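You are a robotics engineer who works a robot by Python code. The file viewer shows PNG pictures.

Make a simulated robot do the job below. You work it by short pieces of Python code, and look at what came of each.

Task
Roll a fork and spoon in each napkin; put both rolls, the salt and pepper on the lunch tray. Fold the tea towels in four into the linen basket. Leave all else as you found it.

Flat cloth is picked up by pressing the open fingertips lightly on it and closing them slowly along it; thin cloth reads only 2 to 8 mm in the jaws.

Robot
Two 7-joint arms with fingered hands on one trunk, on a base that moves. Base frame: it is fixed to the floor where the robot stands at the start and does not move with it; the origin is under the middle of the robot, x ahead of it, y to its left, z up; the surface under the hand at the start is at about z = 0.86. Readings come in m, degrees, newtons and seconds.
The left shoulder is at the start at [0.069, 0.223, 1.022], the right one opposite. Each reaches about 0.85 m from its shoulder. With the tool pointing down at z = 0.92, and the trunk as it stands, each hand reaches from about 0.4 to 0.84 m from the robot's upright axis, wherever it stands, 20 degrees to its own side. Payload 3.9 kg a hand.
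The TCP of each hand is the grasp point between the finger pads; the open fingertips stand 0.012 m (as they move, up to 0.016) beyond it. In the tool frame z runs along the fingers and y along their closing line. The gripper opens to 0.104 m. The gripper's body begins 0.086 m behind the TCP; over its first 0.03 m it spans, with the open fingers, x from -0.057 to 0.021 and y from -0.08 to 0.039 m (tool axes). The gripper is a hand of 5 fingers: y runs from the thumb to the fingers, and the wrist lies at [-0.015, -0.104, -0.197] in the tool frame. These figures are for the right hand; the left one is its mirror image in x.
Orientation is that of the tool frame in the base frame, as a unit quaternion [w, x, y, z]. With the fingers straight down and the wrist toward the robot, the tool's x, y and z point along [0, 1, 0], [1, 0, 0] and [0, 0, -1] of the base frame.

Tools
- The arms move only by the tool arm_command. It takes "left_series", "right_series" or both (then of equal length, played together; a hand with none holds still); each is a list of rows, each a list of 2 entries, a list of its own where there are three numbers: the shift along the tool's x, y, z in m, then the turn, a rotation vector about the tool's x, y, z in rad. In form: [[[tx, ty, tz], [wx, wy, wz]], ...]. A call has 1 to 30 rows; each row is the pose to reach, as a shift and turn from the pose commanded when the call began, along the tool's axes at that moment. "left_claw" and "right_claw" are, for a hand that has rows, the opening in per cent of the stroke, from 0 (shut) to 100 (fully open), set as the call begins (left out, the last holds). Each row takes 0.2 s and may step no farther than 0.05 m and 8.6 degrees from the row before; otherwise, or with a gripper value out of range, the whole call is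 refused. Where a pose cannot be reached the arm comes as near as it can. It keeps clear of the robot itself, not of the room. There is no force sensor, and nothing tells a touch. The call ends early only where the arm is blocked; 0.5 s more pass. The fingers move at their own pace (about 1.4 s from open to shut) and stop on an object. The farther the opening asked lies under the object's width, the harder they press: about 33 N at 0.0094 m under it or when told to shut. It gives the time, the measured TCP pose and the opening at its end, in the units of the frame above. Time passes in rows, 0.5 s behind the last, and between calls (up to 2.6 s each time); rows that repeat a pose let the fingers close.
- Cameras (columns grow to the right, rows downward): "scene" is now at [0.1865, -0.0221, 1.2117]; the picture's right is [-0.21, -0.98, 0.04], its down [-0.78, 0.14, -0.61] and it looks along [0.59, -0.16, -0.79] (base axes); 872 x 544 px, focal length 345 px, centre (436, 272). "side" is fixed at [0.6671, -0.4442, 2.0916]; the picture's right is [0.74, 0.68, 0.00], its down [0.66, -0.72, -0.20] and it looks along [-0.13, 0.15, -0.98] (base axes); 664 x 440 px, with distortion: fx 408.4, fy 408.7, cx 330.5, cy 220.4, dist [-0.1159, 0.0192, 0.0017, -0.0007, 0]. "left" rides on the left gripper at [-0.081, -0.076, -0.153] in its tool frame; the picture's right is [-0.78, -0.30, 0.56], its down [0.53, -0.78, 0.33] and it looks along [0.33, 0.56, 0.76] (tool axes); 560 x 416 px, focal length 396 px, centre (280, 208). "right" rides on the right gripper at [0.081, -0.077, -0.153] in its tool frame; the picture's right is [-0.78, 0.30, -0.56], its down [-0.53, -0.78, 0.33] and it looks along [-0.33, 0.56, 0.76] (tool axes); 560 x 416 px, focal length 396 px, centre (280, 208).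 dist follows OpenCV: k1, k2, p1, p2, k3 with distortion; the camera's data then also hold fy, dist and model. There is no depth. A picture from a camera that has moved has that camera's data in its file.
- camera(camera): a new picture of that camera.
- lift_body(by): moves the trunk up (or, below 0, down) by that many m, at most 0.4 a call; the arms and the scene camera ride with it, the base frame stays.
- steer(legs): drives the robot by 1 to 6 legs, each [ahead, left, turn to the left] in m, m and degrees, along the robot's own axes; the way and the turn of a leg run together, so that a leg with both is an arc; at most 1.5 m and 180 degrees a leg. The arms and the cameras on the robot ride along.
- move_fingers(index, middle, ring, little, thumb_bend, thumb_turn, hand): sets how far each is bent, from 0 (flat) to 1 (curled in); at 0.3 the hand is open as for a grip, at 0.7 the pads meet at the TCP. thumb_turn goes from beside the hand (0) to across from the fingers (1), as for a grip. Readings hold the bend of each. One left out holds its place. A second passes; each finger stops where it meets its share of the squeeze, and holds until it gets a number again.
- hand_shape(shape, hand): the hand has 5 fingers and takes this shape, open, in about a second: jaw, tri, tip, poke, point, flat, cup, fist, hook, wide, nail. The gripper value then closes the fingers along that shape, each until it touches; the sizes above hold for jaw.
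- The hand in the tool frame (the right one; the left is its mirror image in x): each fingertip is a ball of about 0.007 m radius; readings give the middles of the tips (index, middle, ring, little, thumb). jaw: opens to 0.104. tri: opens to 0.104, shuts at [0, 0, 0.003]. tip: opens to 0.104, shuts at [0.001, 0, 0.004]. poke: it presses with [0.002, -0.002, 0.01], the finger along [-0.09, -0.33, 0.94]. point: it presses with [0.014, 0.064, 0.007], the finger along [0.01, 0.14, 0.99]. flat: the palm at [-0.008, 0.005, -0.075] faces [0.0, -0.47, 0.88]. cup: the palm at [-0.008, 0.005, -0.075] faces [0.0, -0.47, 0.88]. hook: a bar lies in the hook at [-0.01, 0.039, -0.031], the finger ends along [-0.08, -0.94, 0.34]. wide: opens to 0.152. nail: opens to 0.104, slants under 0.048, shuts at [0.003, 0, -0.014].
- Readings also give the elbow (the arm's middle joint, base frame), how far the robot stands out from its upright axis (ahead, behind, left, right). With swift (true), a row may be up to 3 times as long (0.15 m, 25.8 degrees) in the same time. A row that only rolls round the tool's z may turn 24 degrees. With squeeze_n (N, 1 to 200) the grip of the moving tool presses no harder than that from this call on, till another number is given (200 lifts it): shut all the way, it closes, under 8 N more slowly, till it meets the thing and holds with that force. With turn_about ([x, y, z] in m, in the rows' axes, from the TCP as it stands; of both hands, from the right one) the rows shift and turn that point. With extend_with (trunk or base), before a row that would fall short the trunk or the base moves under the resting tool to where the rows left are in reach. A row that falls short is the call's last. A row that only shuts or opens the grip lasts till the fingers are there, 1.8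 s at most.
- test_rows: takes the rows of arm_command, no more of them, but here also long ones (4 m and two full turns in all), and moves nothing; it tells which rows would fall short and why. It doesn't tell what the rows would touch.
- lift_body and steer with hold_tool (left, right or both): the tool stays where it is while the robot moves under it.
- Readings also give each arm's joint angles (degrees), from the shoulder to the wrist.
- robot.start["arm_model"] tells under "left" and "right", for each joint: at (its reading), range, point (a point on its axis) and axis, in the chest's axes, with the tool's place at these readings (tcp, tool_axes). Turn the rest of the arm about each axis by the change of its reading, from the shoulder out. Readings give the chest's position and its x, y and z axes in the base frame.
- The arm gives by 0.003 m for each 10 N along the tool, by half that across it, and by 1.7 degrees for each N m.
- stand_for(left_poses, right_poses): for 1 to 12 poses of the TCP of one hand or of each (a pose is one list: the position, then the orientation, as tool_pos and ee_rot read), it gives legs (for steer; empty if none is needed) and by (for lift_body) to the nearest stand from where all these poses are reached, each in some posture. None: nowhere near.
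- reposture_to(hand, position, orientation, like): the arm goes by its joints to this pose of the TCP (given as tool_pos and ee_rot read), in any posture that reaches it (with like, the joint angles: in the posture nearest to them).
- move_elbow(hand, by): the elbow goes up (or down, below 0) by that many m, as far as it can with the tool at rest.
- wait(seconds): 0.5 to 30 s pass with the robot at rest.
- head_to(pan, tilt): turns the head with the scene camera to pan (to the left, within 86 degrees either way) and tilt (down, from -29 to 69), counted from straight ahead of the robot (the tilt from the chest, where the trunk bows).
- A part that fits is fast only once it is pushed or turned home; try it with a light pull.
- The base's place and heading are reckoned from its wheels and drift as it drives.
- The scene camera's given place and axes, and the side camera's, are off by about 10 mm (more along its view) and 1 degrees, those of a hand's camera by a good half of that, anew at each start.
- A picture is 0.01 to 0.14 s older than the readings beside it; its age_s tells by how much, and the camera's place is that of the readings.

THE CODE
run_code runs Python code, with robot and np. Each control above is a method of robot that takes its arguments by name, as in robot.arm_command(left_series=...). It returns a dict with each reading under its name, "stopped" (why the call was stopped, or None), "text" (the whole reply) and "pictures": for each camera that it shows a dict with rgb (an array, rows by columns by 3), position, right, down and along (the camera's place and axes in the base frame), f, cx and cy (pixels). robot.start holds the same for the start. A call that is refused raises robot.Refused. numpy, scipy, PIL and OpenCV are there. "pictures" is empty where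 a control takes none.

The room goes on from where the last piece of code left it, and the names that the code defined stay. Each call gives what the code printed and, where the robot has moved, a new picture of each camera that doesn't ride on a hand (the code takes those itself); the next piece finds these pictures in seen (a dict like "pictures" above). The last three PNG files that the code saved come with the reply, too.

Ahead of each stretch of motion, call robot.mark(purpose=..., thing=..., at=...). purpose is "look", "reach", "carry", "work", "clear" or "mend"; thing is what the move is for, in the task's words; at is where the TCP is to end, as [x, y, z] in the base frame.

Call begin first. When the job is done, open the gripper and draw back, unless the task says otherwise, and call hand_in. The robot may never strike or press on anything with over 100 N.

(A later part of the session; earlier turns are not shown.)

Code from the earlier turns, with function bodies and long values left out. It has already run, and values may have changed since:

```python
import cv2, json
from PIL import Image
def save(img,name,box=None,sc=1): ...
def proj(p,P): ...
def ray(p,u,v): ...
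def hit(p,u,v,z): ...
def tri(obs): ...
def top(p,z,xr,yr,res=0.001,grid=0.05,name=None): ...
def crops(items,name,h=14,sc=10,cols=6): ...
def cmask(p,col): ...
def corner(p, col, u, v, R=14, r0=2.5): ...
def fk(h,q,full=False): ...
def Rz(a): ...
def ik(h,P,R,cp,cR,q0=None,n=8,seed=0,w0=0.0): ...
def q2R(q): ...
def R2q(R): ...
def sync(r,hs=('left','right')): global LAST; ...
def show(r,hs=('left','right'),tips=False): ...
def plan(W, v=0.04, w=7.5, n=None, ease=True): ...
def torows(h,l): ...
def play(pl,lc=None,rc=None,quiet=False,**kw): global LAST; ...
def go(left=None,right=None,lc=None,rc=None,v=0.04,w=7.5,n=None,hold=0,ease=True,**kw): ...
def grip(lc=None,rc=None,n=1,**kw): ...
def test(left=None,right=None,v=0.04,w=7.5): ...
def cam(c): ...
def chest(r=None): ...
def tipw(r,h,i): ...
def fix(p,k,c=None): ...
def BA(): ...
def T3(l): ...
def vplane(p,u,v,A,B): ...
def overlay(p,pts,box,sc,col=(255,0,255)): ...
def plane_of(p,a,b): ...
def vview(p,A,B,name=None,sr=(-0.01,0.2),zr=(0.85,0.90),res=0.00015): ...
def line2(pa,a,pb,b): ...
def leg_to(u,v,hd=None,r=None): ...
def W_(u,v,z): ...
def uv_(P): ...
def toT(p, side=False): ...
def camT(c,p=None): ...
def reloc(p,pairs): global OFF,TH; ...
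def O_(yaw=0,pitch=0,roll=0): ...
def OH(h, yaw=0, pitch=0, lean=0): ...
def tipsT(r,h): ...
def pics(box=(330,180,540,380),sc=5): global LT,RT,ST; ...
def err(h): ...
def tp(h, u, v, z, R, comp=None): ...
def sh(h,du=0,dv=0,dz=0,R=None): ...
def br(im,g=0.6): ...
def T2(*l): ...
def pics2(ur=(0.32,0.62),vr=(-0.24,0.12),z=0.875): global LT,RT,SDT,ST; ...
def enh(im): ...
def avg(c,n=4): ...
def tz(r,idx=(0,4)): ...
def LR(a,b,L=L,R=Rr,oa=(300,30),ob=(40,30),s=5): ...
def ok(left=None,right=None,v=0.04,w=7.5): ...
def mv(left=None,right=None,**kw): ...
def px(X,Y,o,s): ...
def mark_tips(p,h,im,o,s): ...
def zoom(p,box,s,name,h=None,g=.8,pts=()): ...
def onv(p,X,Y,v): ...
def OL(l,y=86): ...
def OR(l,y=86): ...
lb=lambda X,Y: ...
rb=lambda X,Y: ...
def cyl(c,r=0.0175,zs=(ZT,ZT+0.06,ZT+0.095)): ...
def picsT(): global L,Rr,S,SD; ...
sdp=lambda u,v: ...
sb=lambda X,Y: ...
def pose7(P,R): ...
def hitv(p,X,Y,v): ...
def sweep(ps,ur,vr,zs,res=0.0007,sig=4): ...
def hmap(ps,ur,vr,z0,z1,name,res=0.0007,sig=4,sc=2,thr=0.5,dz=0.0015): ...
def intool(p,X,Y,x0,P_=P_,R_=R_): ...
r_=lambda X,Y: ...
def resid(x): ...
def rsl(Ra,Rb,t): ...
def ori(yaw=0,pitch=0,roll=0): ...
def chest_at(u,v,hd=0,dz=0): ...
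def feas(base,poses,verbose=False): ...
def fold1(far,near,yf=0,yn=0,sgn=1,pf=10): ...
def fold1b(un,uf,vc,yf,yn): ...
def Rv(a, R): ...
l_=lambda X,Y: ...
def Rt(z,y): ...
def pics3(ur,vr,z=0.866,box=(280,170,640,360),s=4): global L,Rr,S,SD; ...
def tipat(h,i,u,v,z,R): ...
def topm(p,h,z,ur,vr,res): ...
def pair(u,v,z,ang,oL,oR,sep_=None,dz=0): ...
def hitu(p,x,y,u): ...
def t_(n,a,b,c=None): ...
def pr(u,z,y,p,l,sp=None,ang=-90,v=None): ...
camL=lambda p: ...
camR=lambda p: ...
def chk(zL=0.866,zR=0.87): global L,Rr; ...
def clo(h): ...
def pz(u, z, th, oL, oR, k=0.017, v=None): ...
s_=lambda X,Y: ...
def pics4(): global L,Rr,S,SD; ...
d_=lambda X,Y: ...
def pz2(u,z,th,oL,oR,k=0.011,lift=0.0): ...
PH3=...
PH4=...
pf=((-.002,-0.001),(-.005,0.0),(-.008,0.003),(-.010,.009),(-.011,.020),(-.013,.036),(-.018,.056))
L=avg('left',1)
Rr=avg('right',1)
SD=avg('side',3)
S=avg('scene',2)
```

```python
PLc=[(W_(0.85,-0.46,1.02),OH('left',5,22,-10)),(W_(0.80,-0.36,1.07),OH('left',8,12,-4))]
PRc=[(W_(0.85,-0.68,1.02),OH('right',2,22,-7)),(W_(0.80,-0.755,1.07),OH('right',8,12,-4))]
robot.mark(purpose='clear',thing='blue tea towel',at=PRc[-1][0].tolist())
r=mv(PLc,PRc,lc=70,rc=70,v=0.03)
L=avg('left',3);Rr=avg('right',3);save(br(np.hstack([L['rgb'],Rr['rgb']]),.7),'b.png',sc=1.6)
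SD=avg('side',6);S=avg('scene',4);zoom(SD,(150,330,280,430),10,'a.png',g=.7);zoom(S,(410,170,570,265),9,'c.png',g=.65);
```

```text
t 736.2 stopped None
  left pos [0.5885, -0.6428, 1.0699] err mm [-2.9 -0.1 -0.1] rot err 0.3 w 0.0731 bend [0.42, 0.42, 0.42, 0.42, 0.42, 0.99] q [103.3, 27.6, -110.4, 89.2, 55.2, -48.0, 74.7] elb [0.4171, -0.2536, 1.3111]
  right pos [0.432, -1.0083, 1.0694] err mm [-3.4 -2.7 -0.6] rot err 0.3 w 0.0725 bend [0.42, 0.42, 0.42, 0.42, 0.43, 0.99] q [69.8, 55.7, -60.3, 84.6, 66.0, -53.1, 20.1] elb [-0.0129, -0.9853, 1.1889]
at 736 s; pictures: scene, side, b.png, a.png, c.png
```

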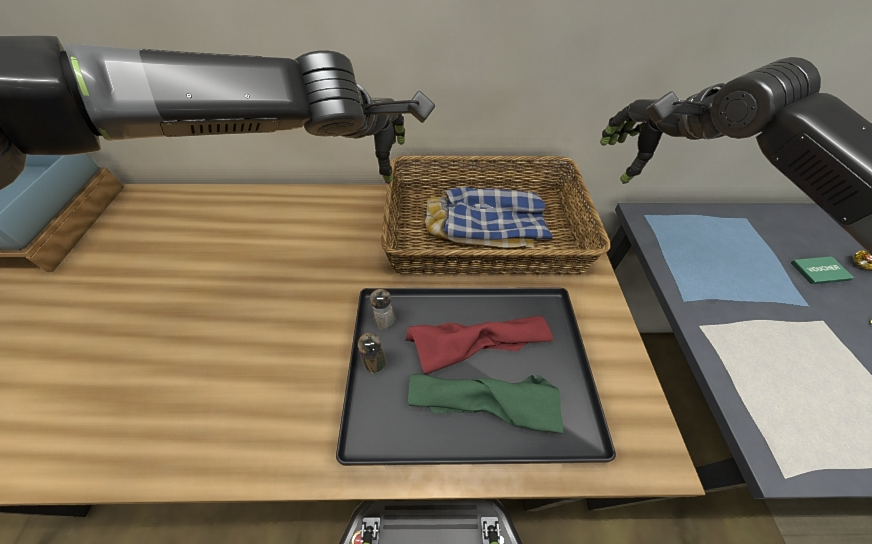

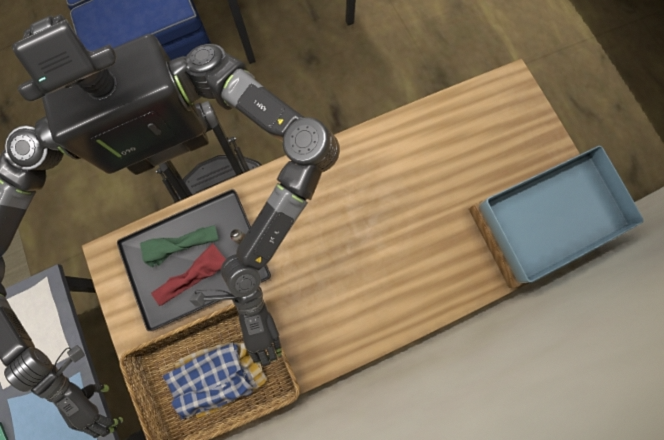

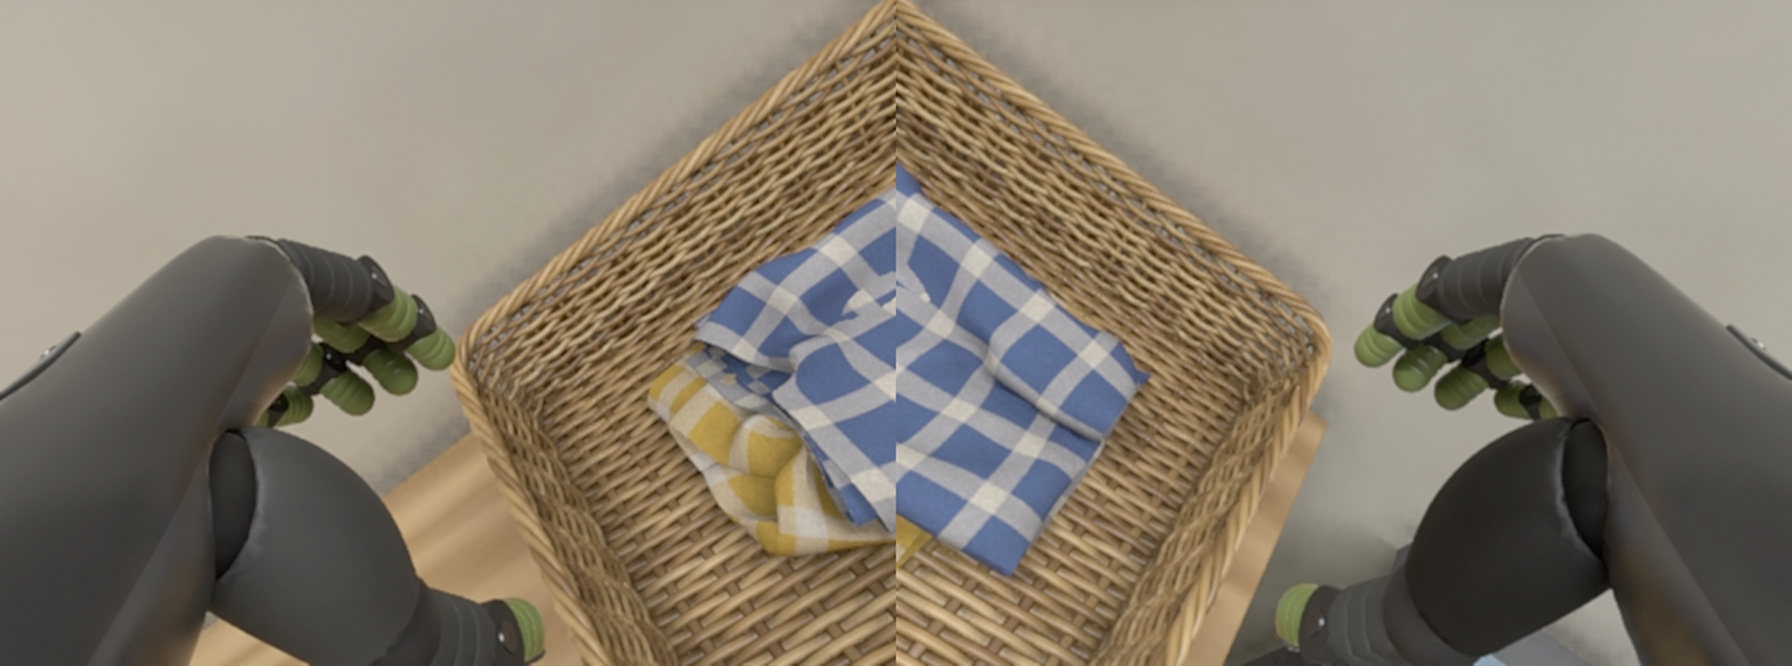

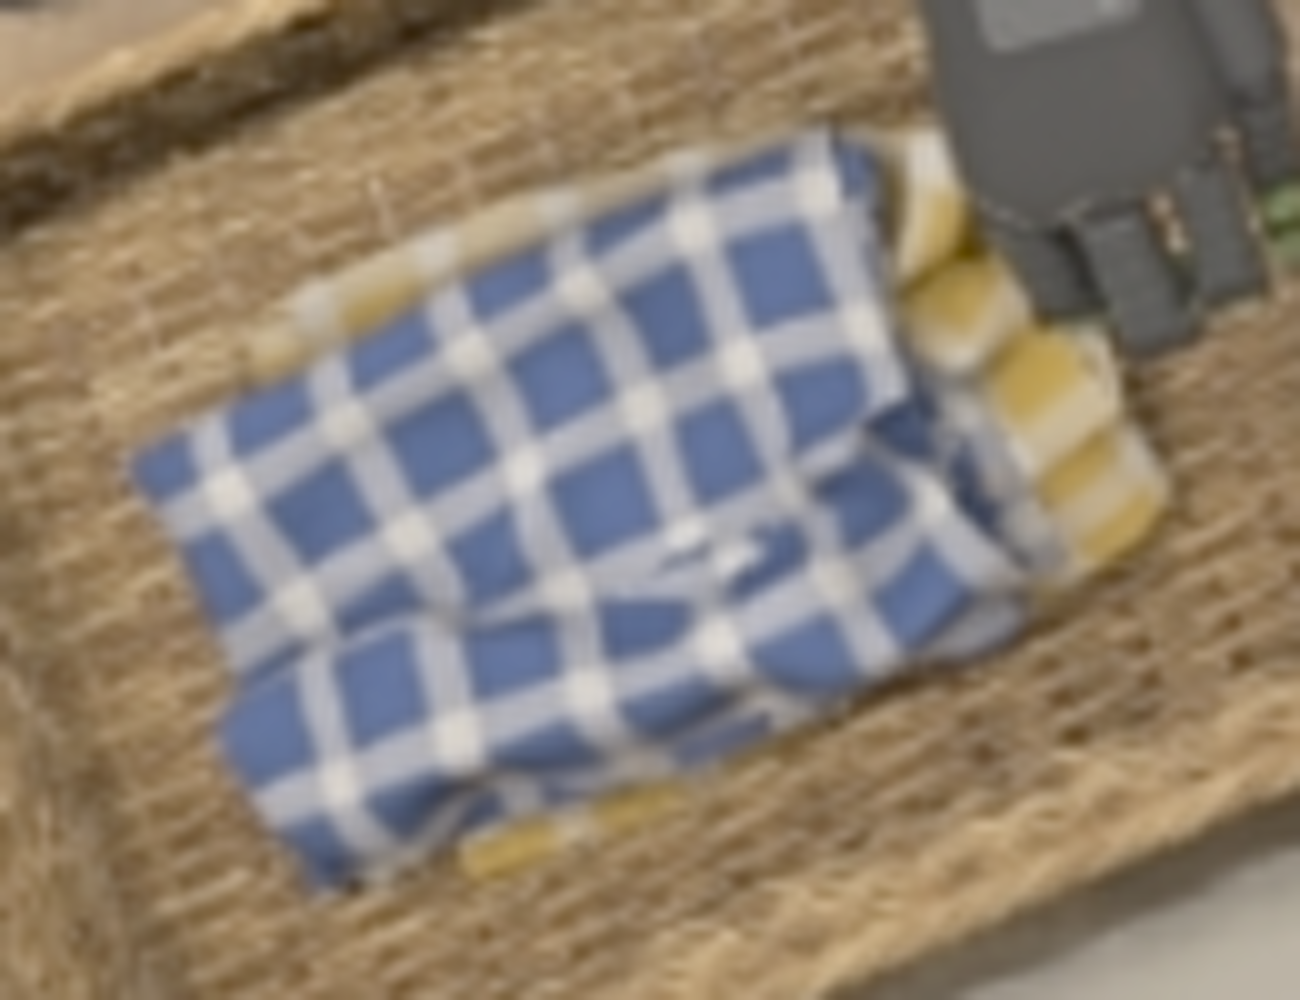

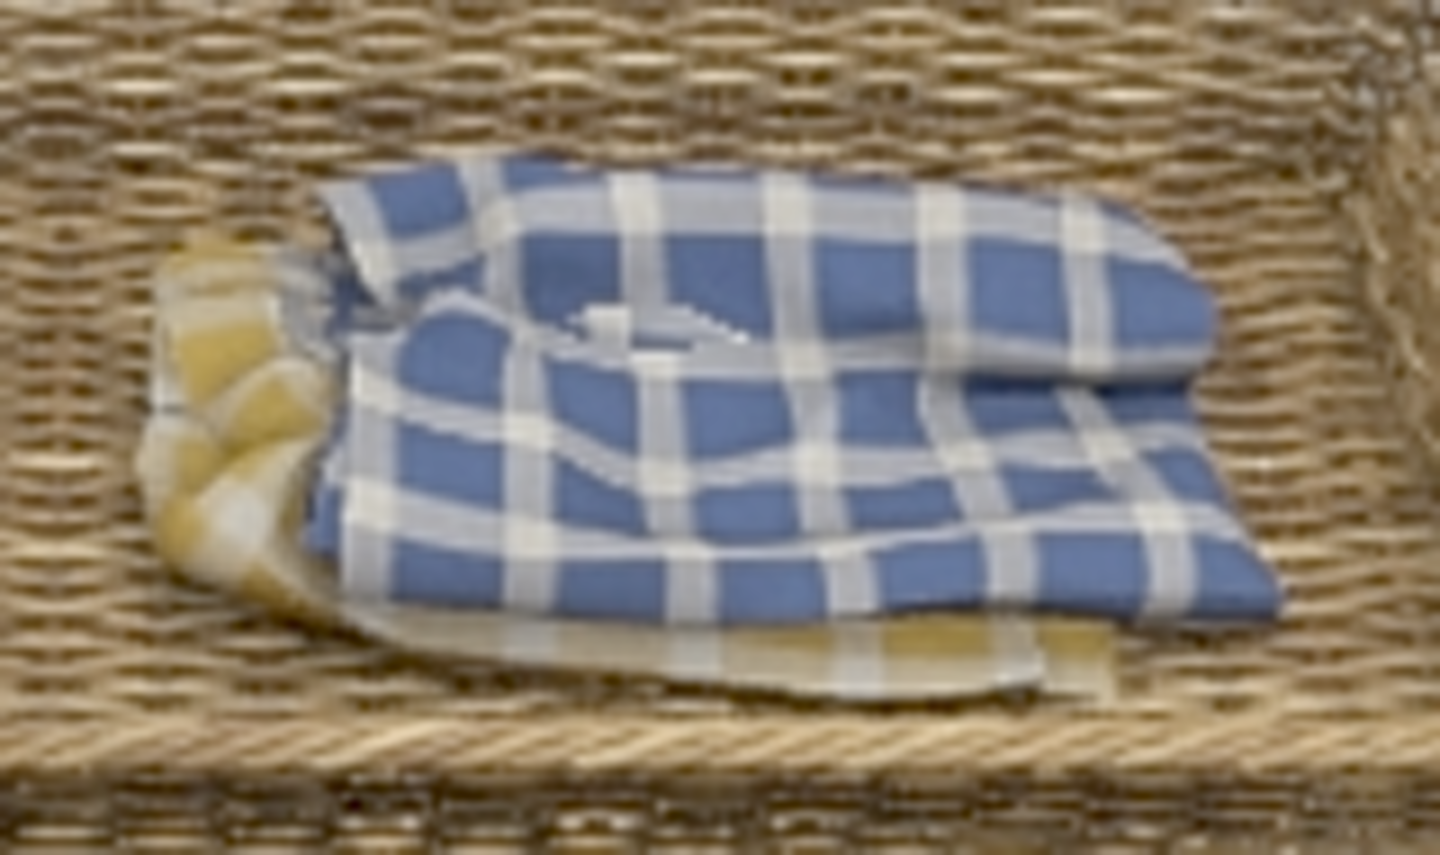

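```python
s_=lambda X,Y:(S,*px(X,Y,(410,170),9));r_=lambda X,Y:(Rr,(X-896)/1.6,Y/1.6);l_=lambda X,Y:(L,X/1.6,Y/1.6)
for n,a,b in (('arch R1',s_(1085,230),r_(1093,355)),('arch R2',s_(938,212),r_(1031,311)),('arch 3',s_(790,203),r_(972,257)),('arch 4',s_(635,200),r_(912,212)),('arch4L',s_(635,200),l_(840,253)),('arch5L',s_(497,215),l_(787,302)),('cornerL',s_(325,188),l_(698,326)),('mid R',s_(1110,440),r_(1025,460)),('near R',s_(1163,512),r_(1018,512)),('near R2',s_(990,528),r_(988,497)),('near corner',s_(1278,605),r_(1012,572)),('near L',s_(375,505),l_(878,485)),('mid L',s_(375,385),l_(812,418))):
    print(n,end=' ');T2(a,b)
a=top(SD,0.895,(0.70,0.98),(-0.76,-0.38),res=0.0004,grid=0.02);Image.fromarray(br(a,.8)).save('a.png')
zoom(L,(380,90,560,370),4,'b.png',g=.7);zoom(Rr,(0,90,180,370),4,'c.png',g=.7);
```

```text
arch R1 [ 0.8836 -0.6594  0.915 ] [[0.0, 0.0], [0.0, -0.0]]
arch R2 [ 0.8819 -0.6214  0.9205] [[0.3, 0.6], [0.2, -1.8]]
arch 3 [ 0.8859 -0.5835  0.9217] [[-0.0, -0.0], [-0.0, 0.1]]
arch 4 [ 0.8914 -0.5457  0.9173] [[0.1, 0.3], [0.1, -0.8]]
arch4L [ 0.8891 -0.5437  0.9185] [[-0.6, 0.5], [0.8, -2.1]]
arch5L [ 0.8833 -0.508   0.9186] [[-0.7, 0.4], [1.1, -2.1]]
cornerL [ 0.9116 -0.4683  0.9057] [[0.3, -0.1], [-0.4, 0.6]]
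mid R [ 0.8307 -0.6643  0.8895] [[1.0, 1.0], [-0.5, -4.0]]
near R [ 0.8112 -0.6765  0.8831] [[1.6, 1.2], [-1.0, -5.6]]
near R2 [ 0.8284 -0.6504  0.8518] [[4.8, 3.8], [-3.4, -16.4]]
near corner [ 0.7841 -0.6954  0.8826] [[-0.2, -0.1], [0.2, 0.8]]
near L [ 0.7901 -0.4742  0.9096] [[-0.6, 0.2], [1.4, -1.6]]
mid L [ 0.8286 -0.4754  0.912 ] [[-0.7, 0.2], [1.4, -1.8]]
at 736 s; pictures: a.png, b.png, c.png
```

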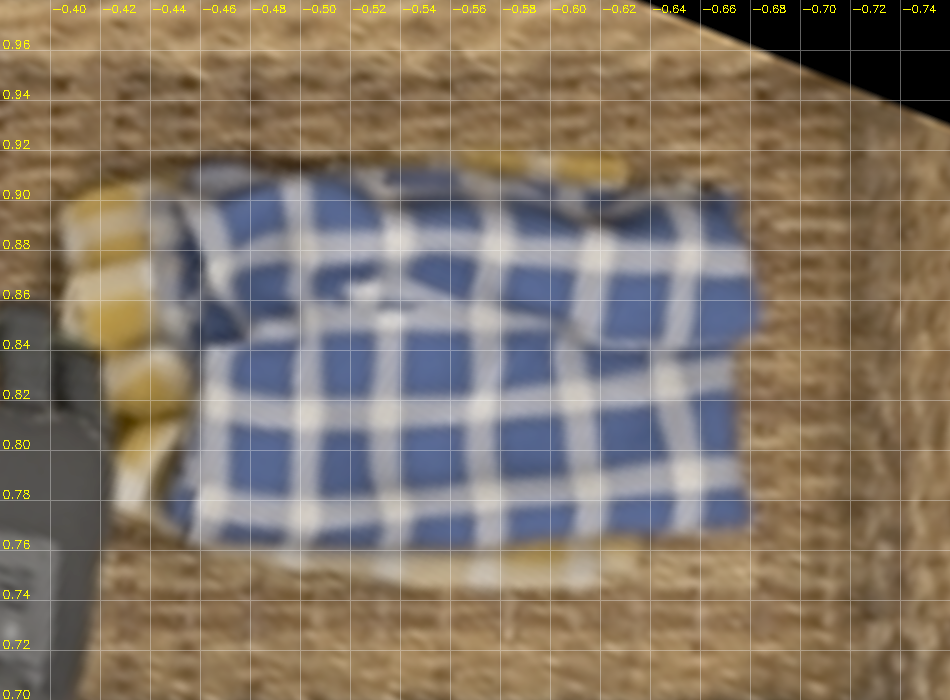

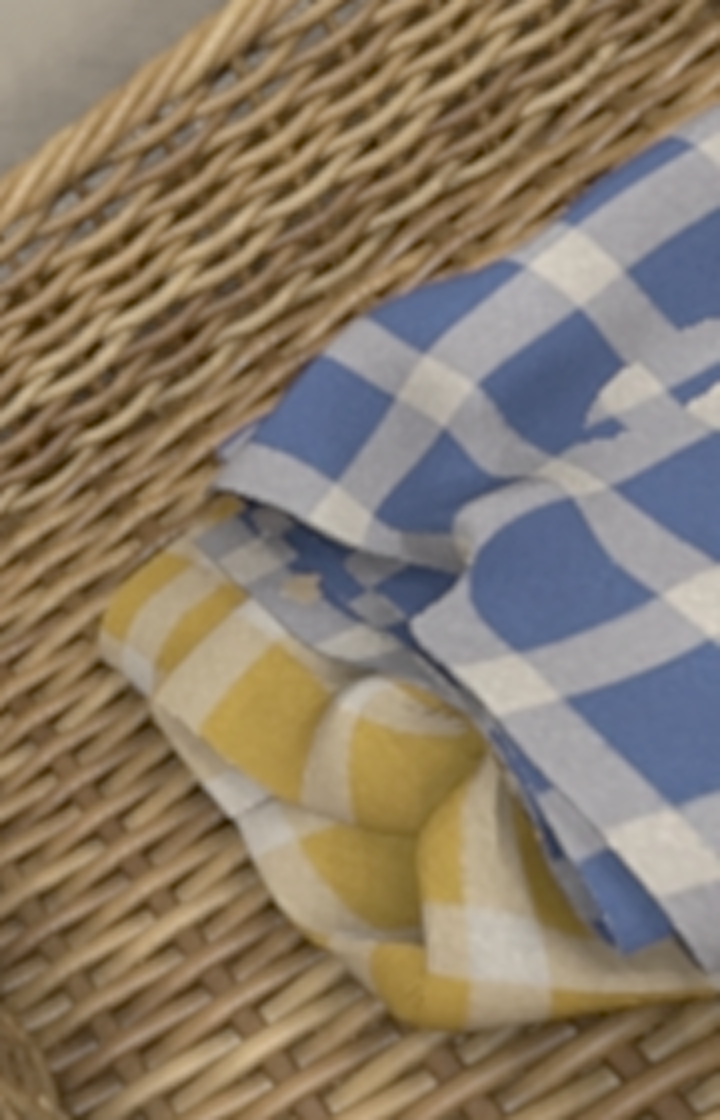

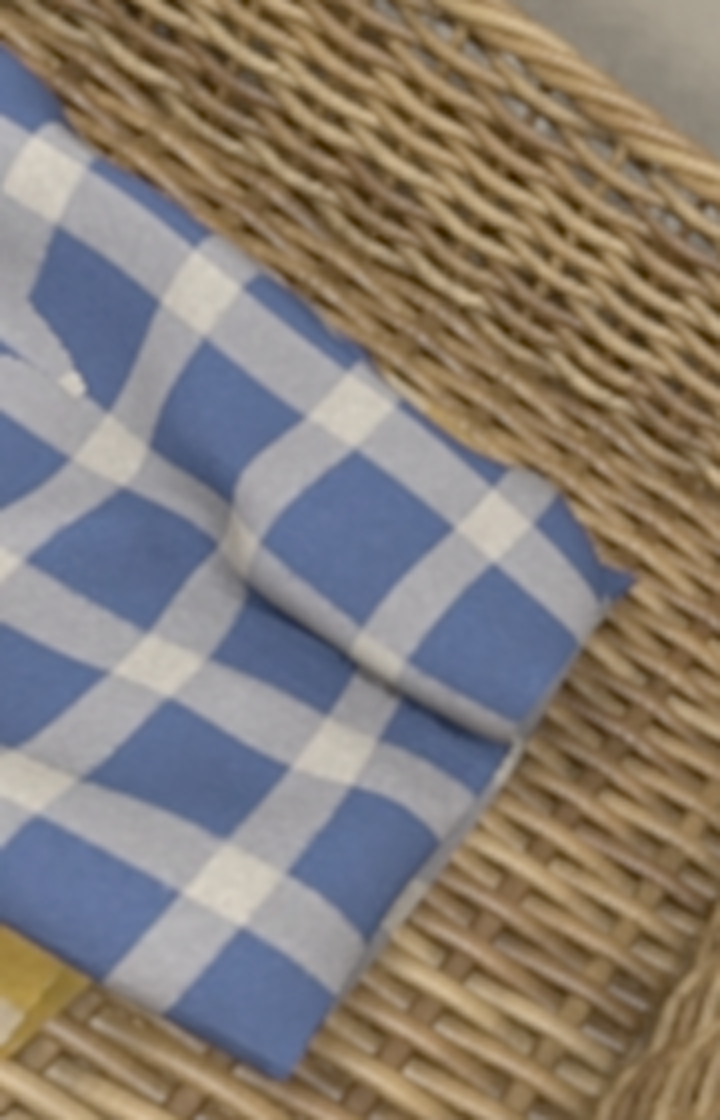

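```python
S0=robot.start['pictures']['side'];SD=avg('side',5);S=avg('scene',5)
Image.fromarray(np.vstack([cv2.resize(br(p['rgb'],.8),None,fx=1.7,fy=1.7,interpolation=cv2.INTER_CUBIC) for p in(S0,SD)])).save('a.png')
zoom(S,(330,275,630,475),5,'c.png',g=.55);zoom(SD,(110,180,280,335),7,'b.png',g=.6);
```

```text
at 736 s; pictures: a.png, c.png, b.png
```

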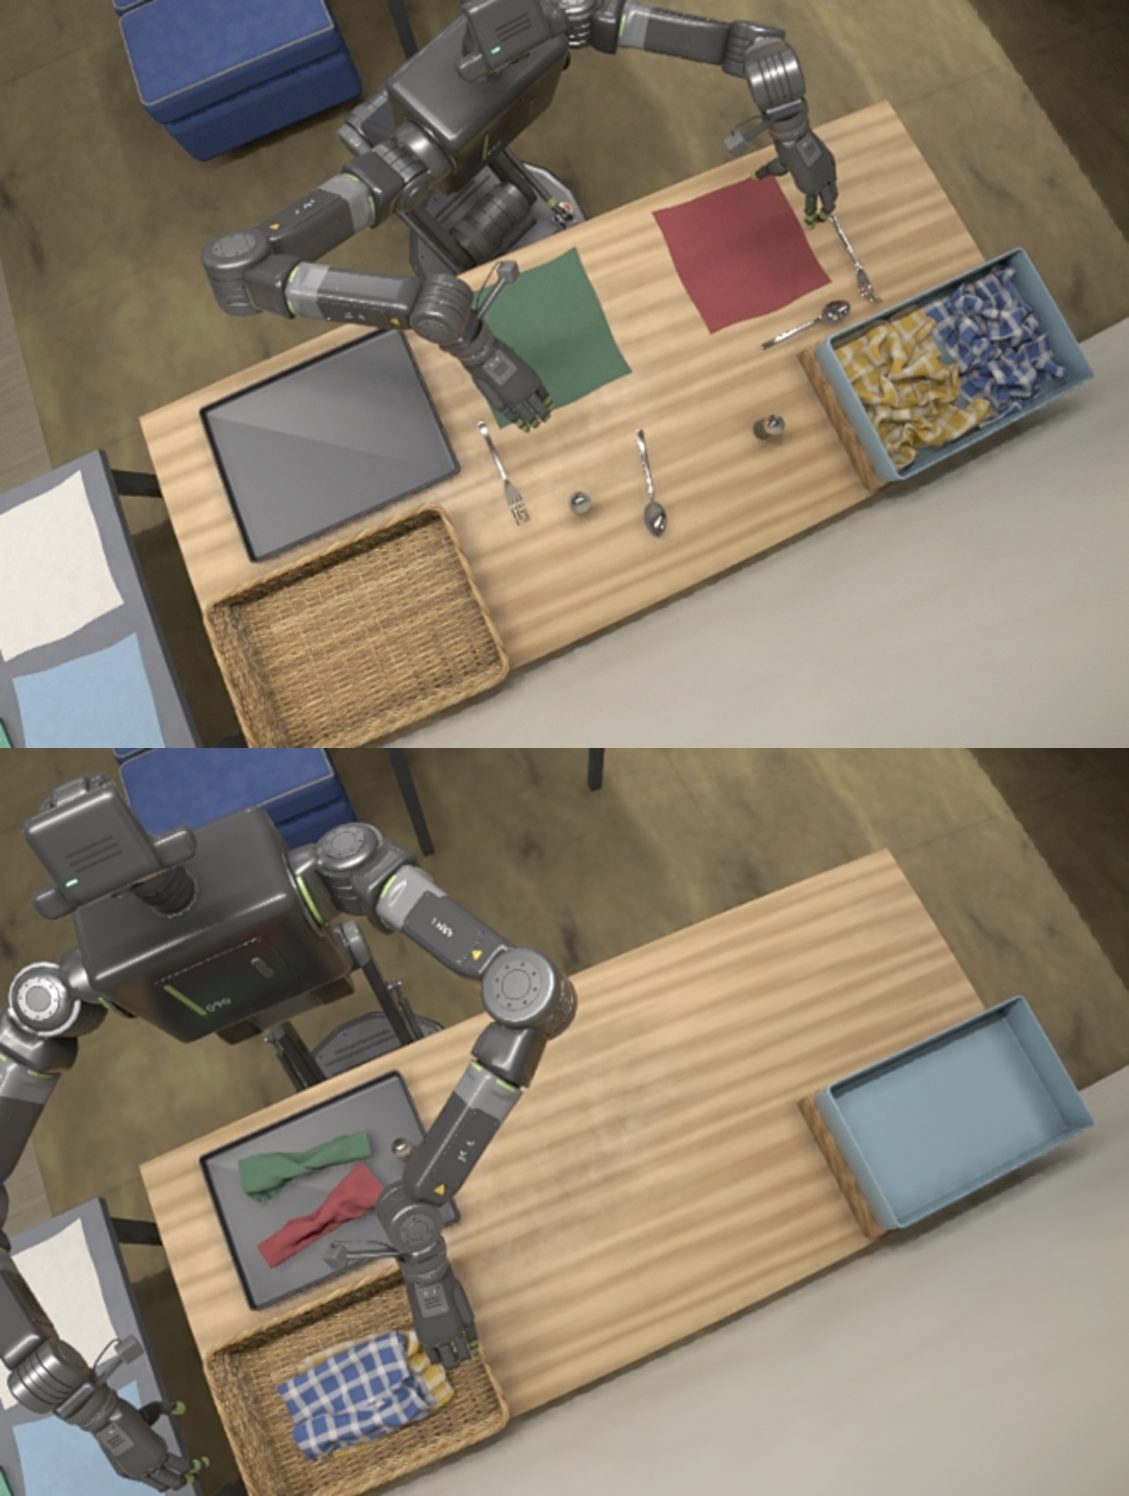

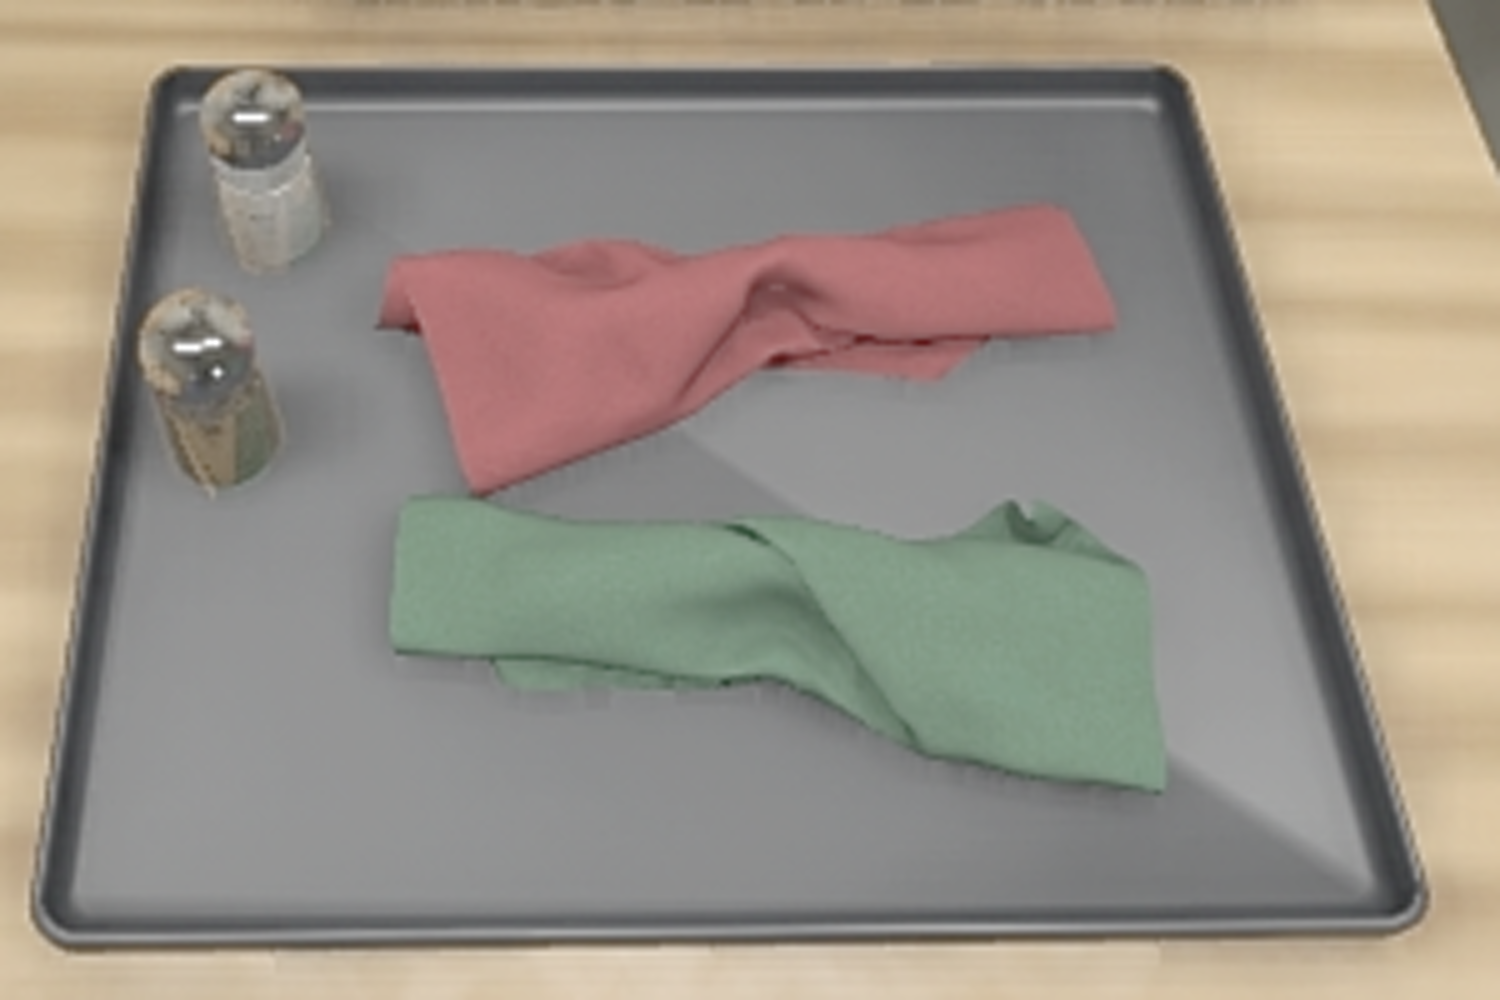

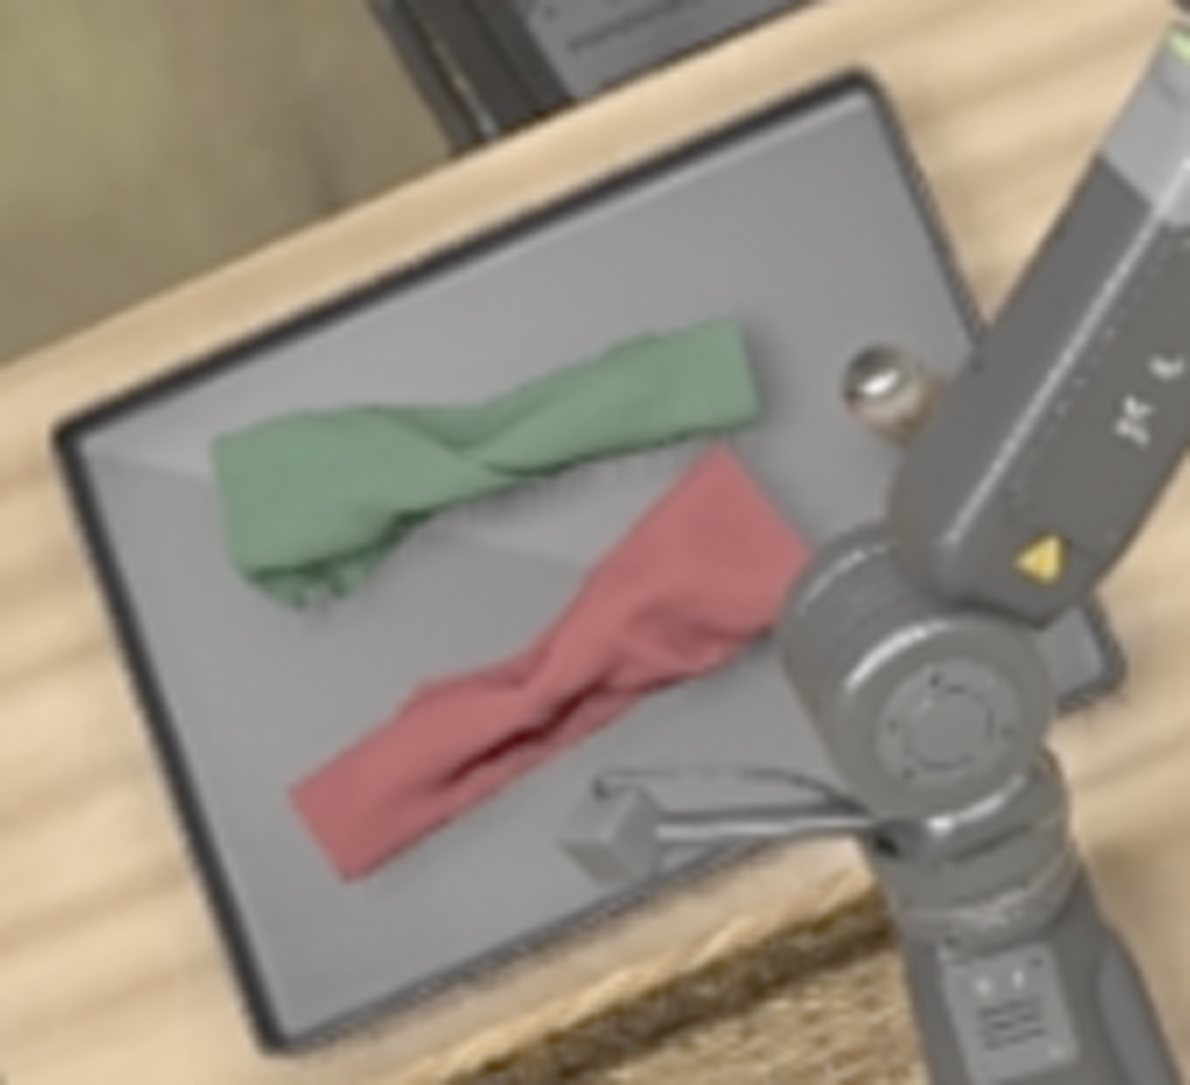

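```python
PLe=[(W_(0.66,-0.23,1.10),OH('left',12,16,-2))];PRe=[(W_(0.66,-0.72,1.10),OH('right',12,16,-2))]
robot.mark(purpose='clear',thing='linen basket and lunch tray',at=PRe[-1][0].tolist())
r=mv(PLe,PRe,lc=100,rc=100,v=0.03)
L=avg('left',3);Rr=avg('right',3);save(br(np.hstack([L['rgb'],Rr['rgb']]),.65),'b.png',sc=1.6)
S=avg('scene',4);zoom(S,(320,140,640,480),4,'c.png',g=.62);
```

```text
t 738.9 stopped None
  left pos [0.5129, -0.4677, 1.0985] err mm [-1.2  0.3 -1.5] rot err 0.3 w 0.0957 bend [0.31, 0.3, 0.3, 0.32, 0.34, 0.97] q [112.7, 62.6, -114.0, 126.3, 47.0, -50.9, 71.3] elb [0.352, -0.0651, 1.3066]
  right pos [0.3183, -0.9192, 1.0996] err mm [-2.3 -1.1 -0.4] rot err 0.2 w 0.098 bend [0.31, 0.3, 0.3, 0.32, 0.34, 0.97] q [62.6, 75.8, -56.4, 121.1, 59.2, -53.6, 38.9] elb [-0.1262, -0.9934, 1.215]
at 741 s; pictures: scene, side, b.png, c.png
```

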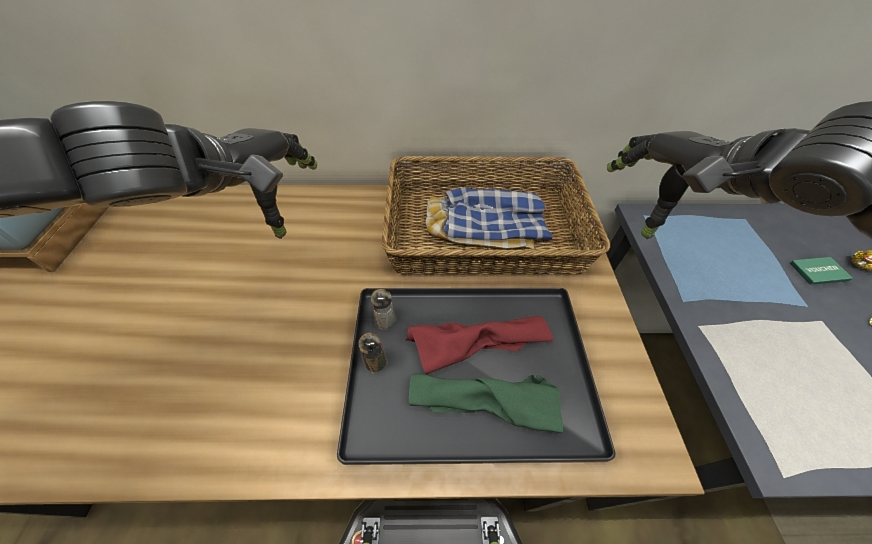

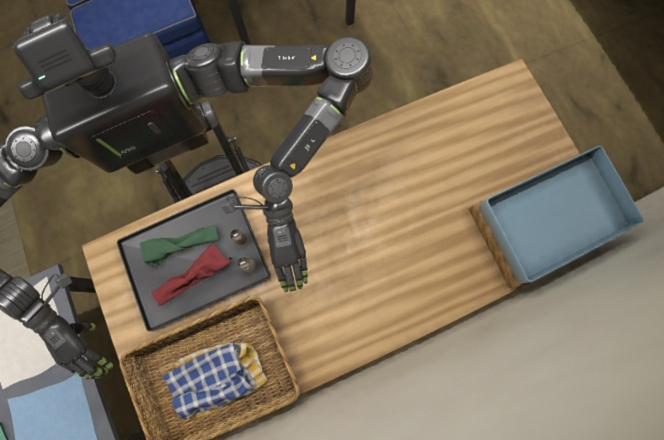

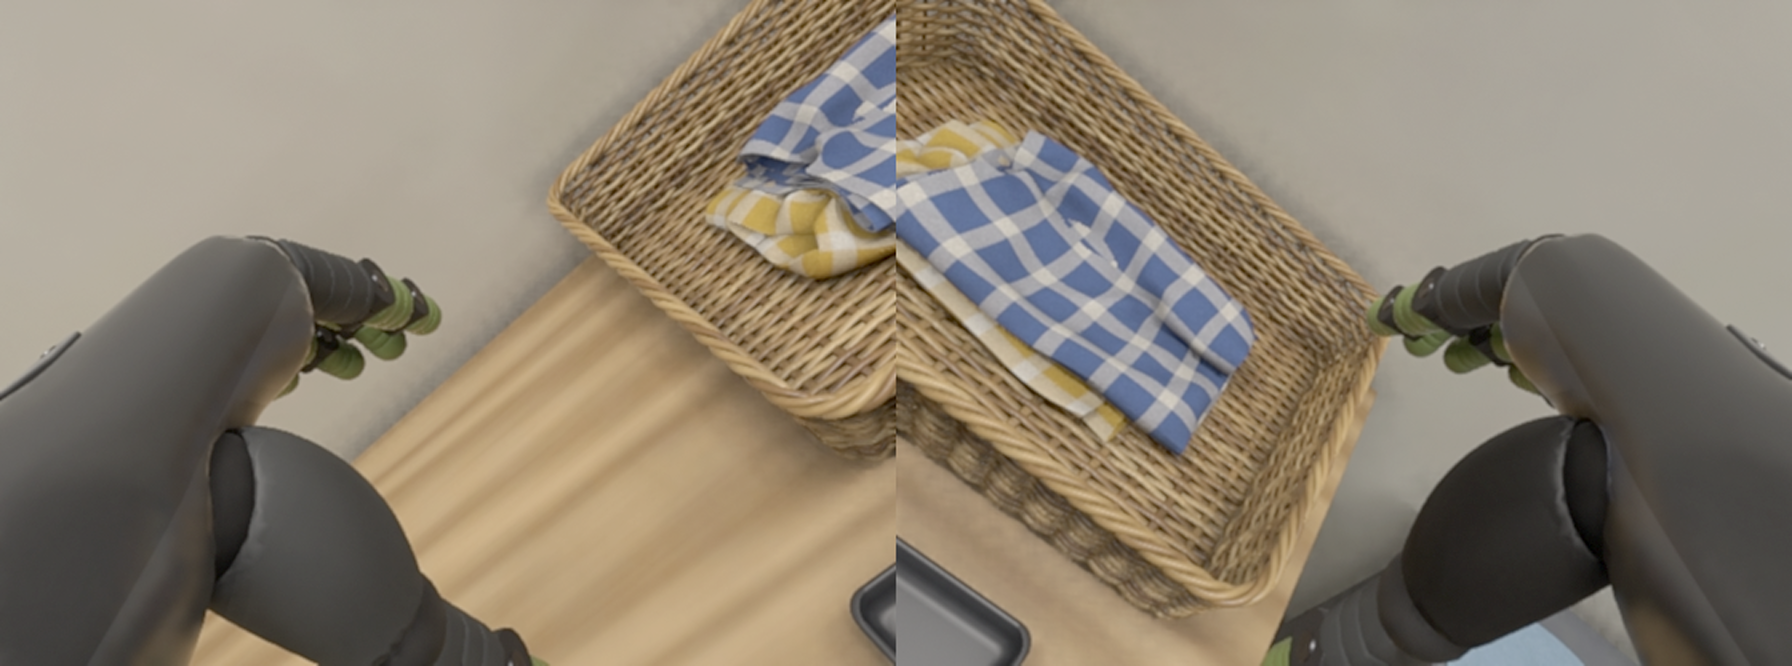

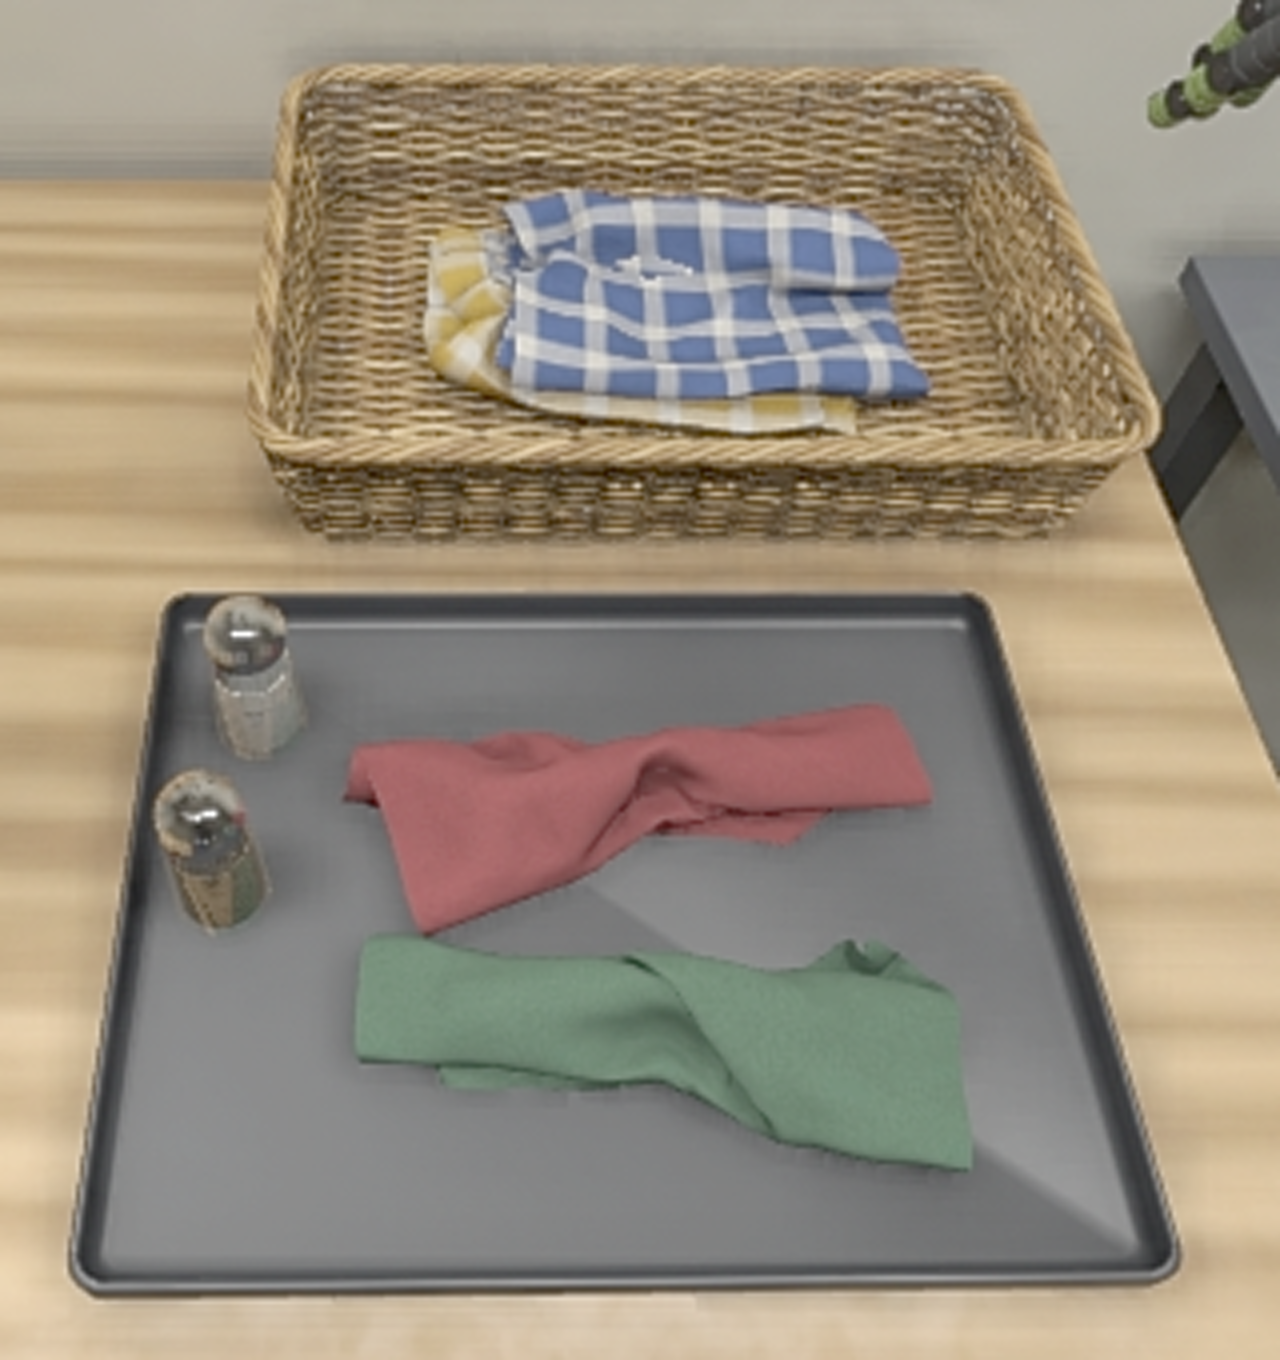

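Request:
hand_in()

```text
Handed in.
```

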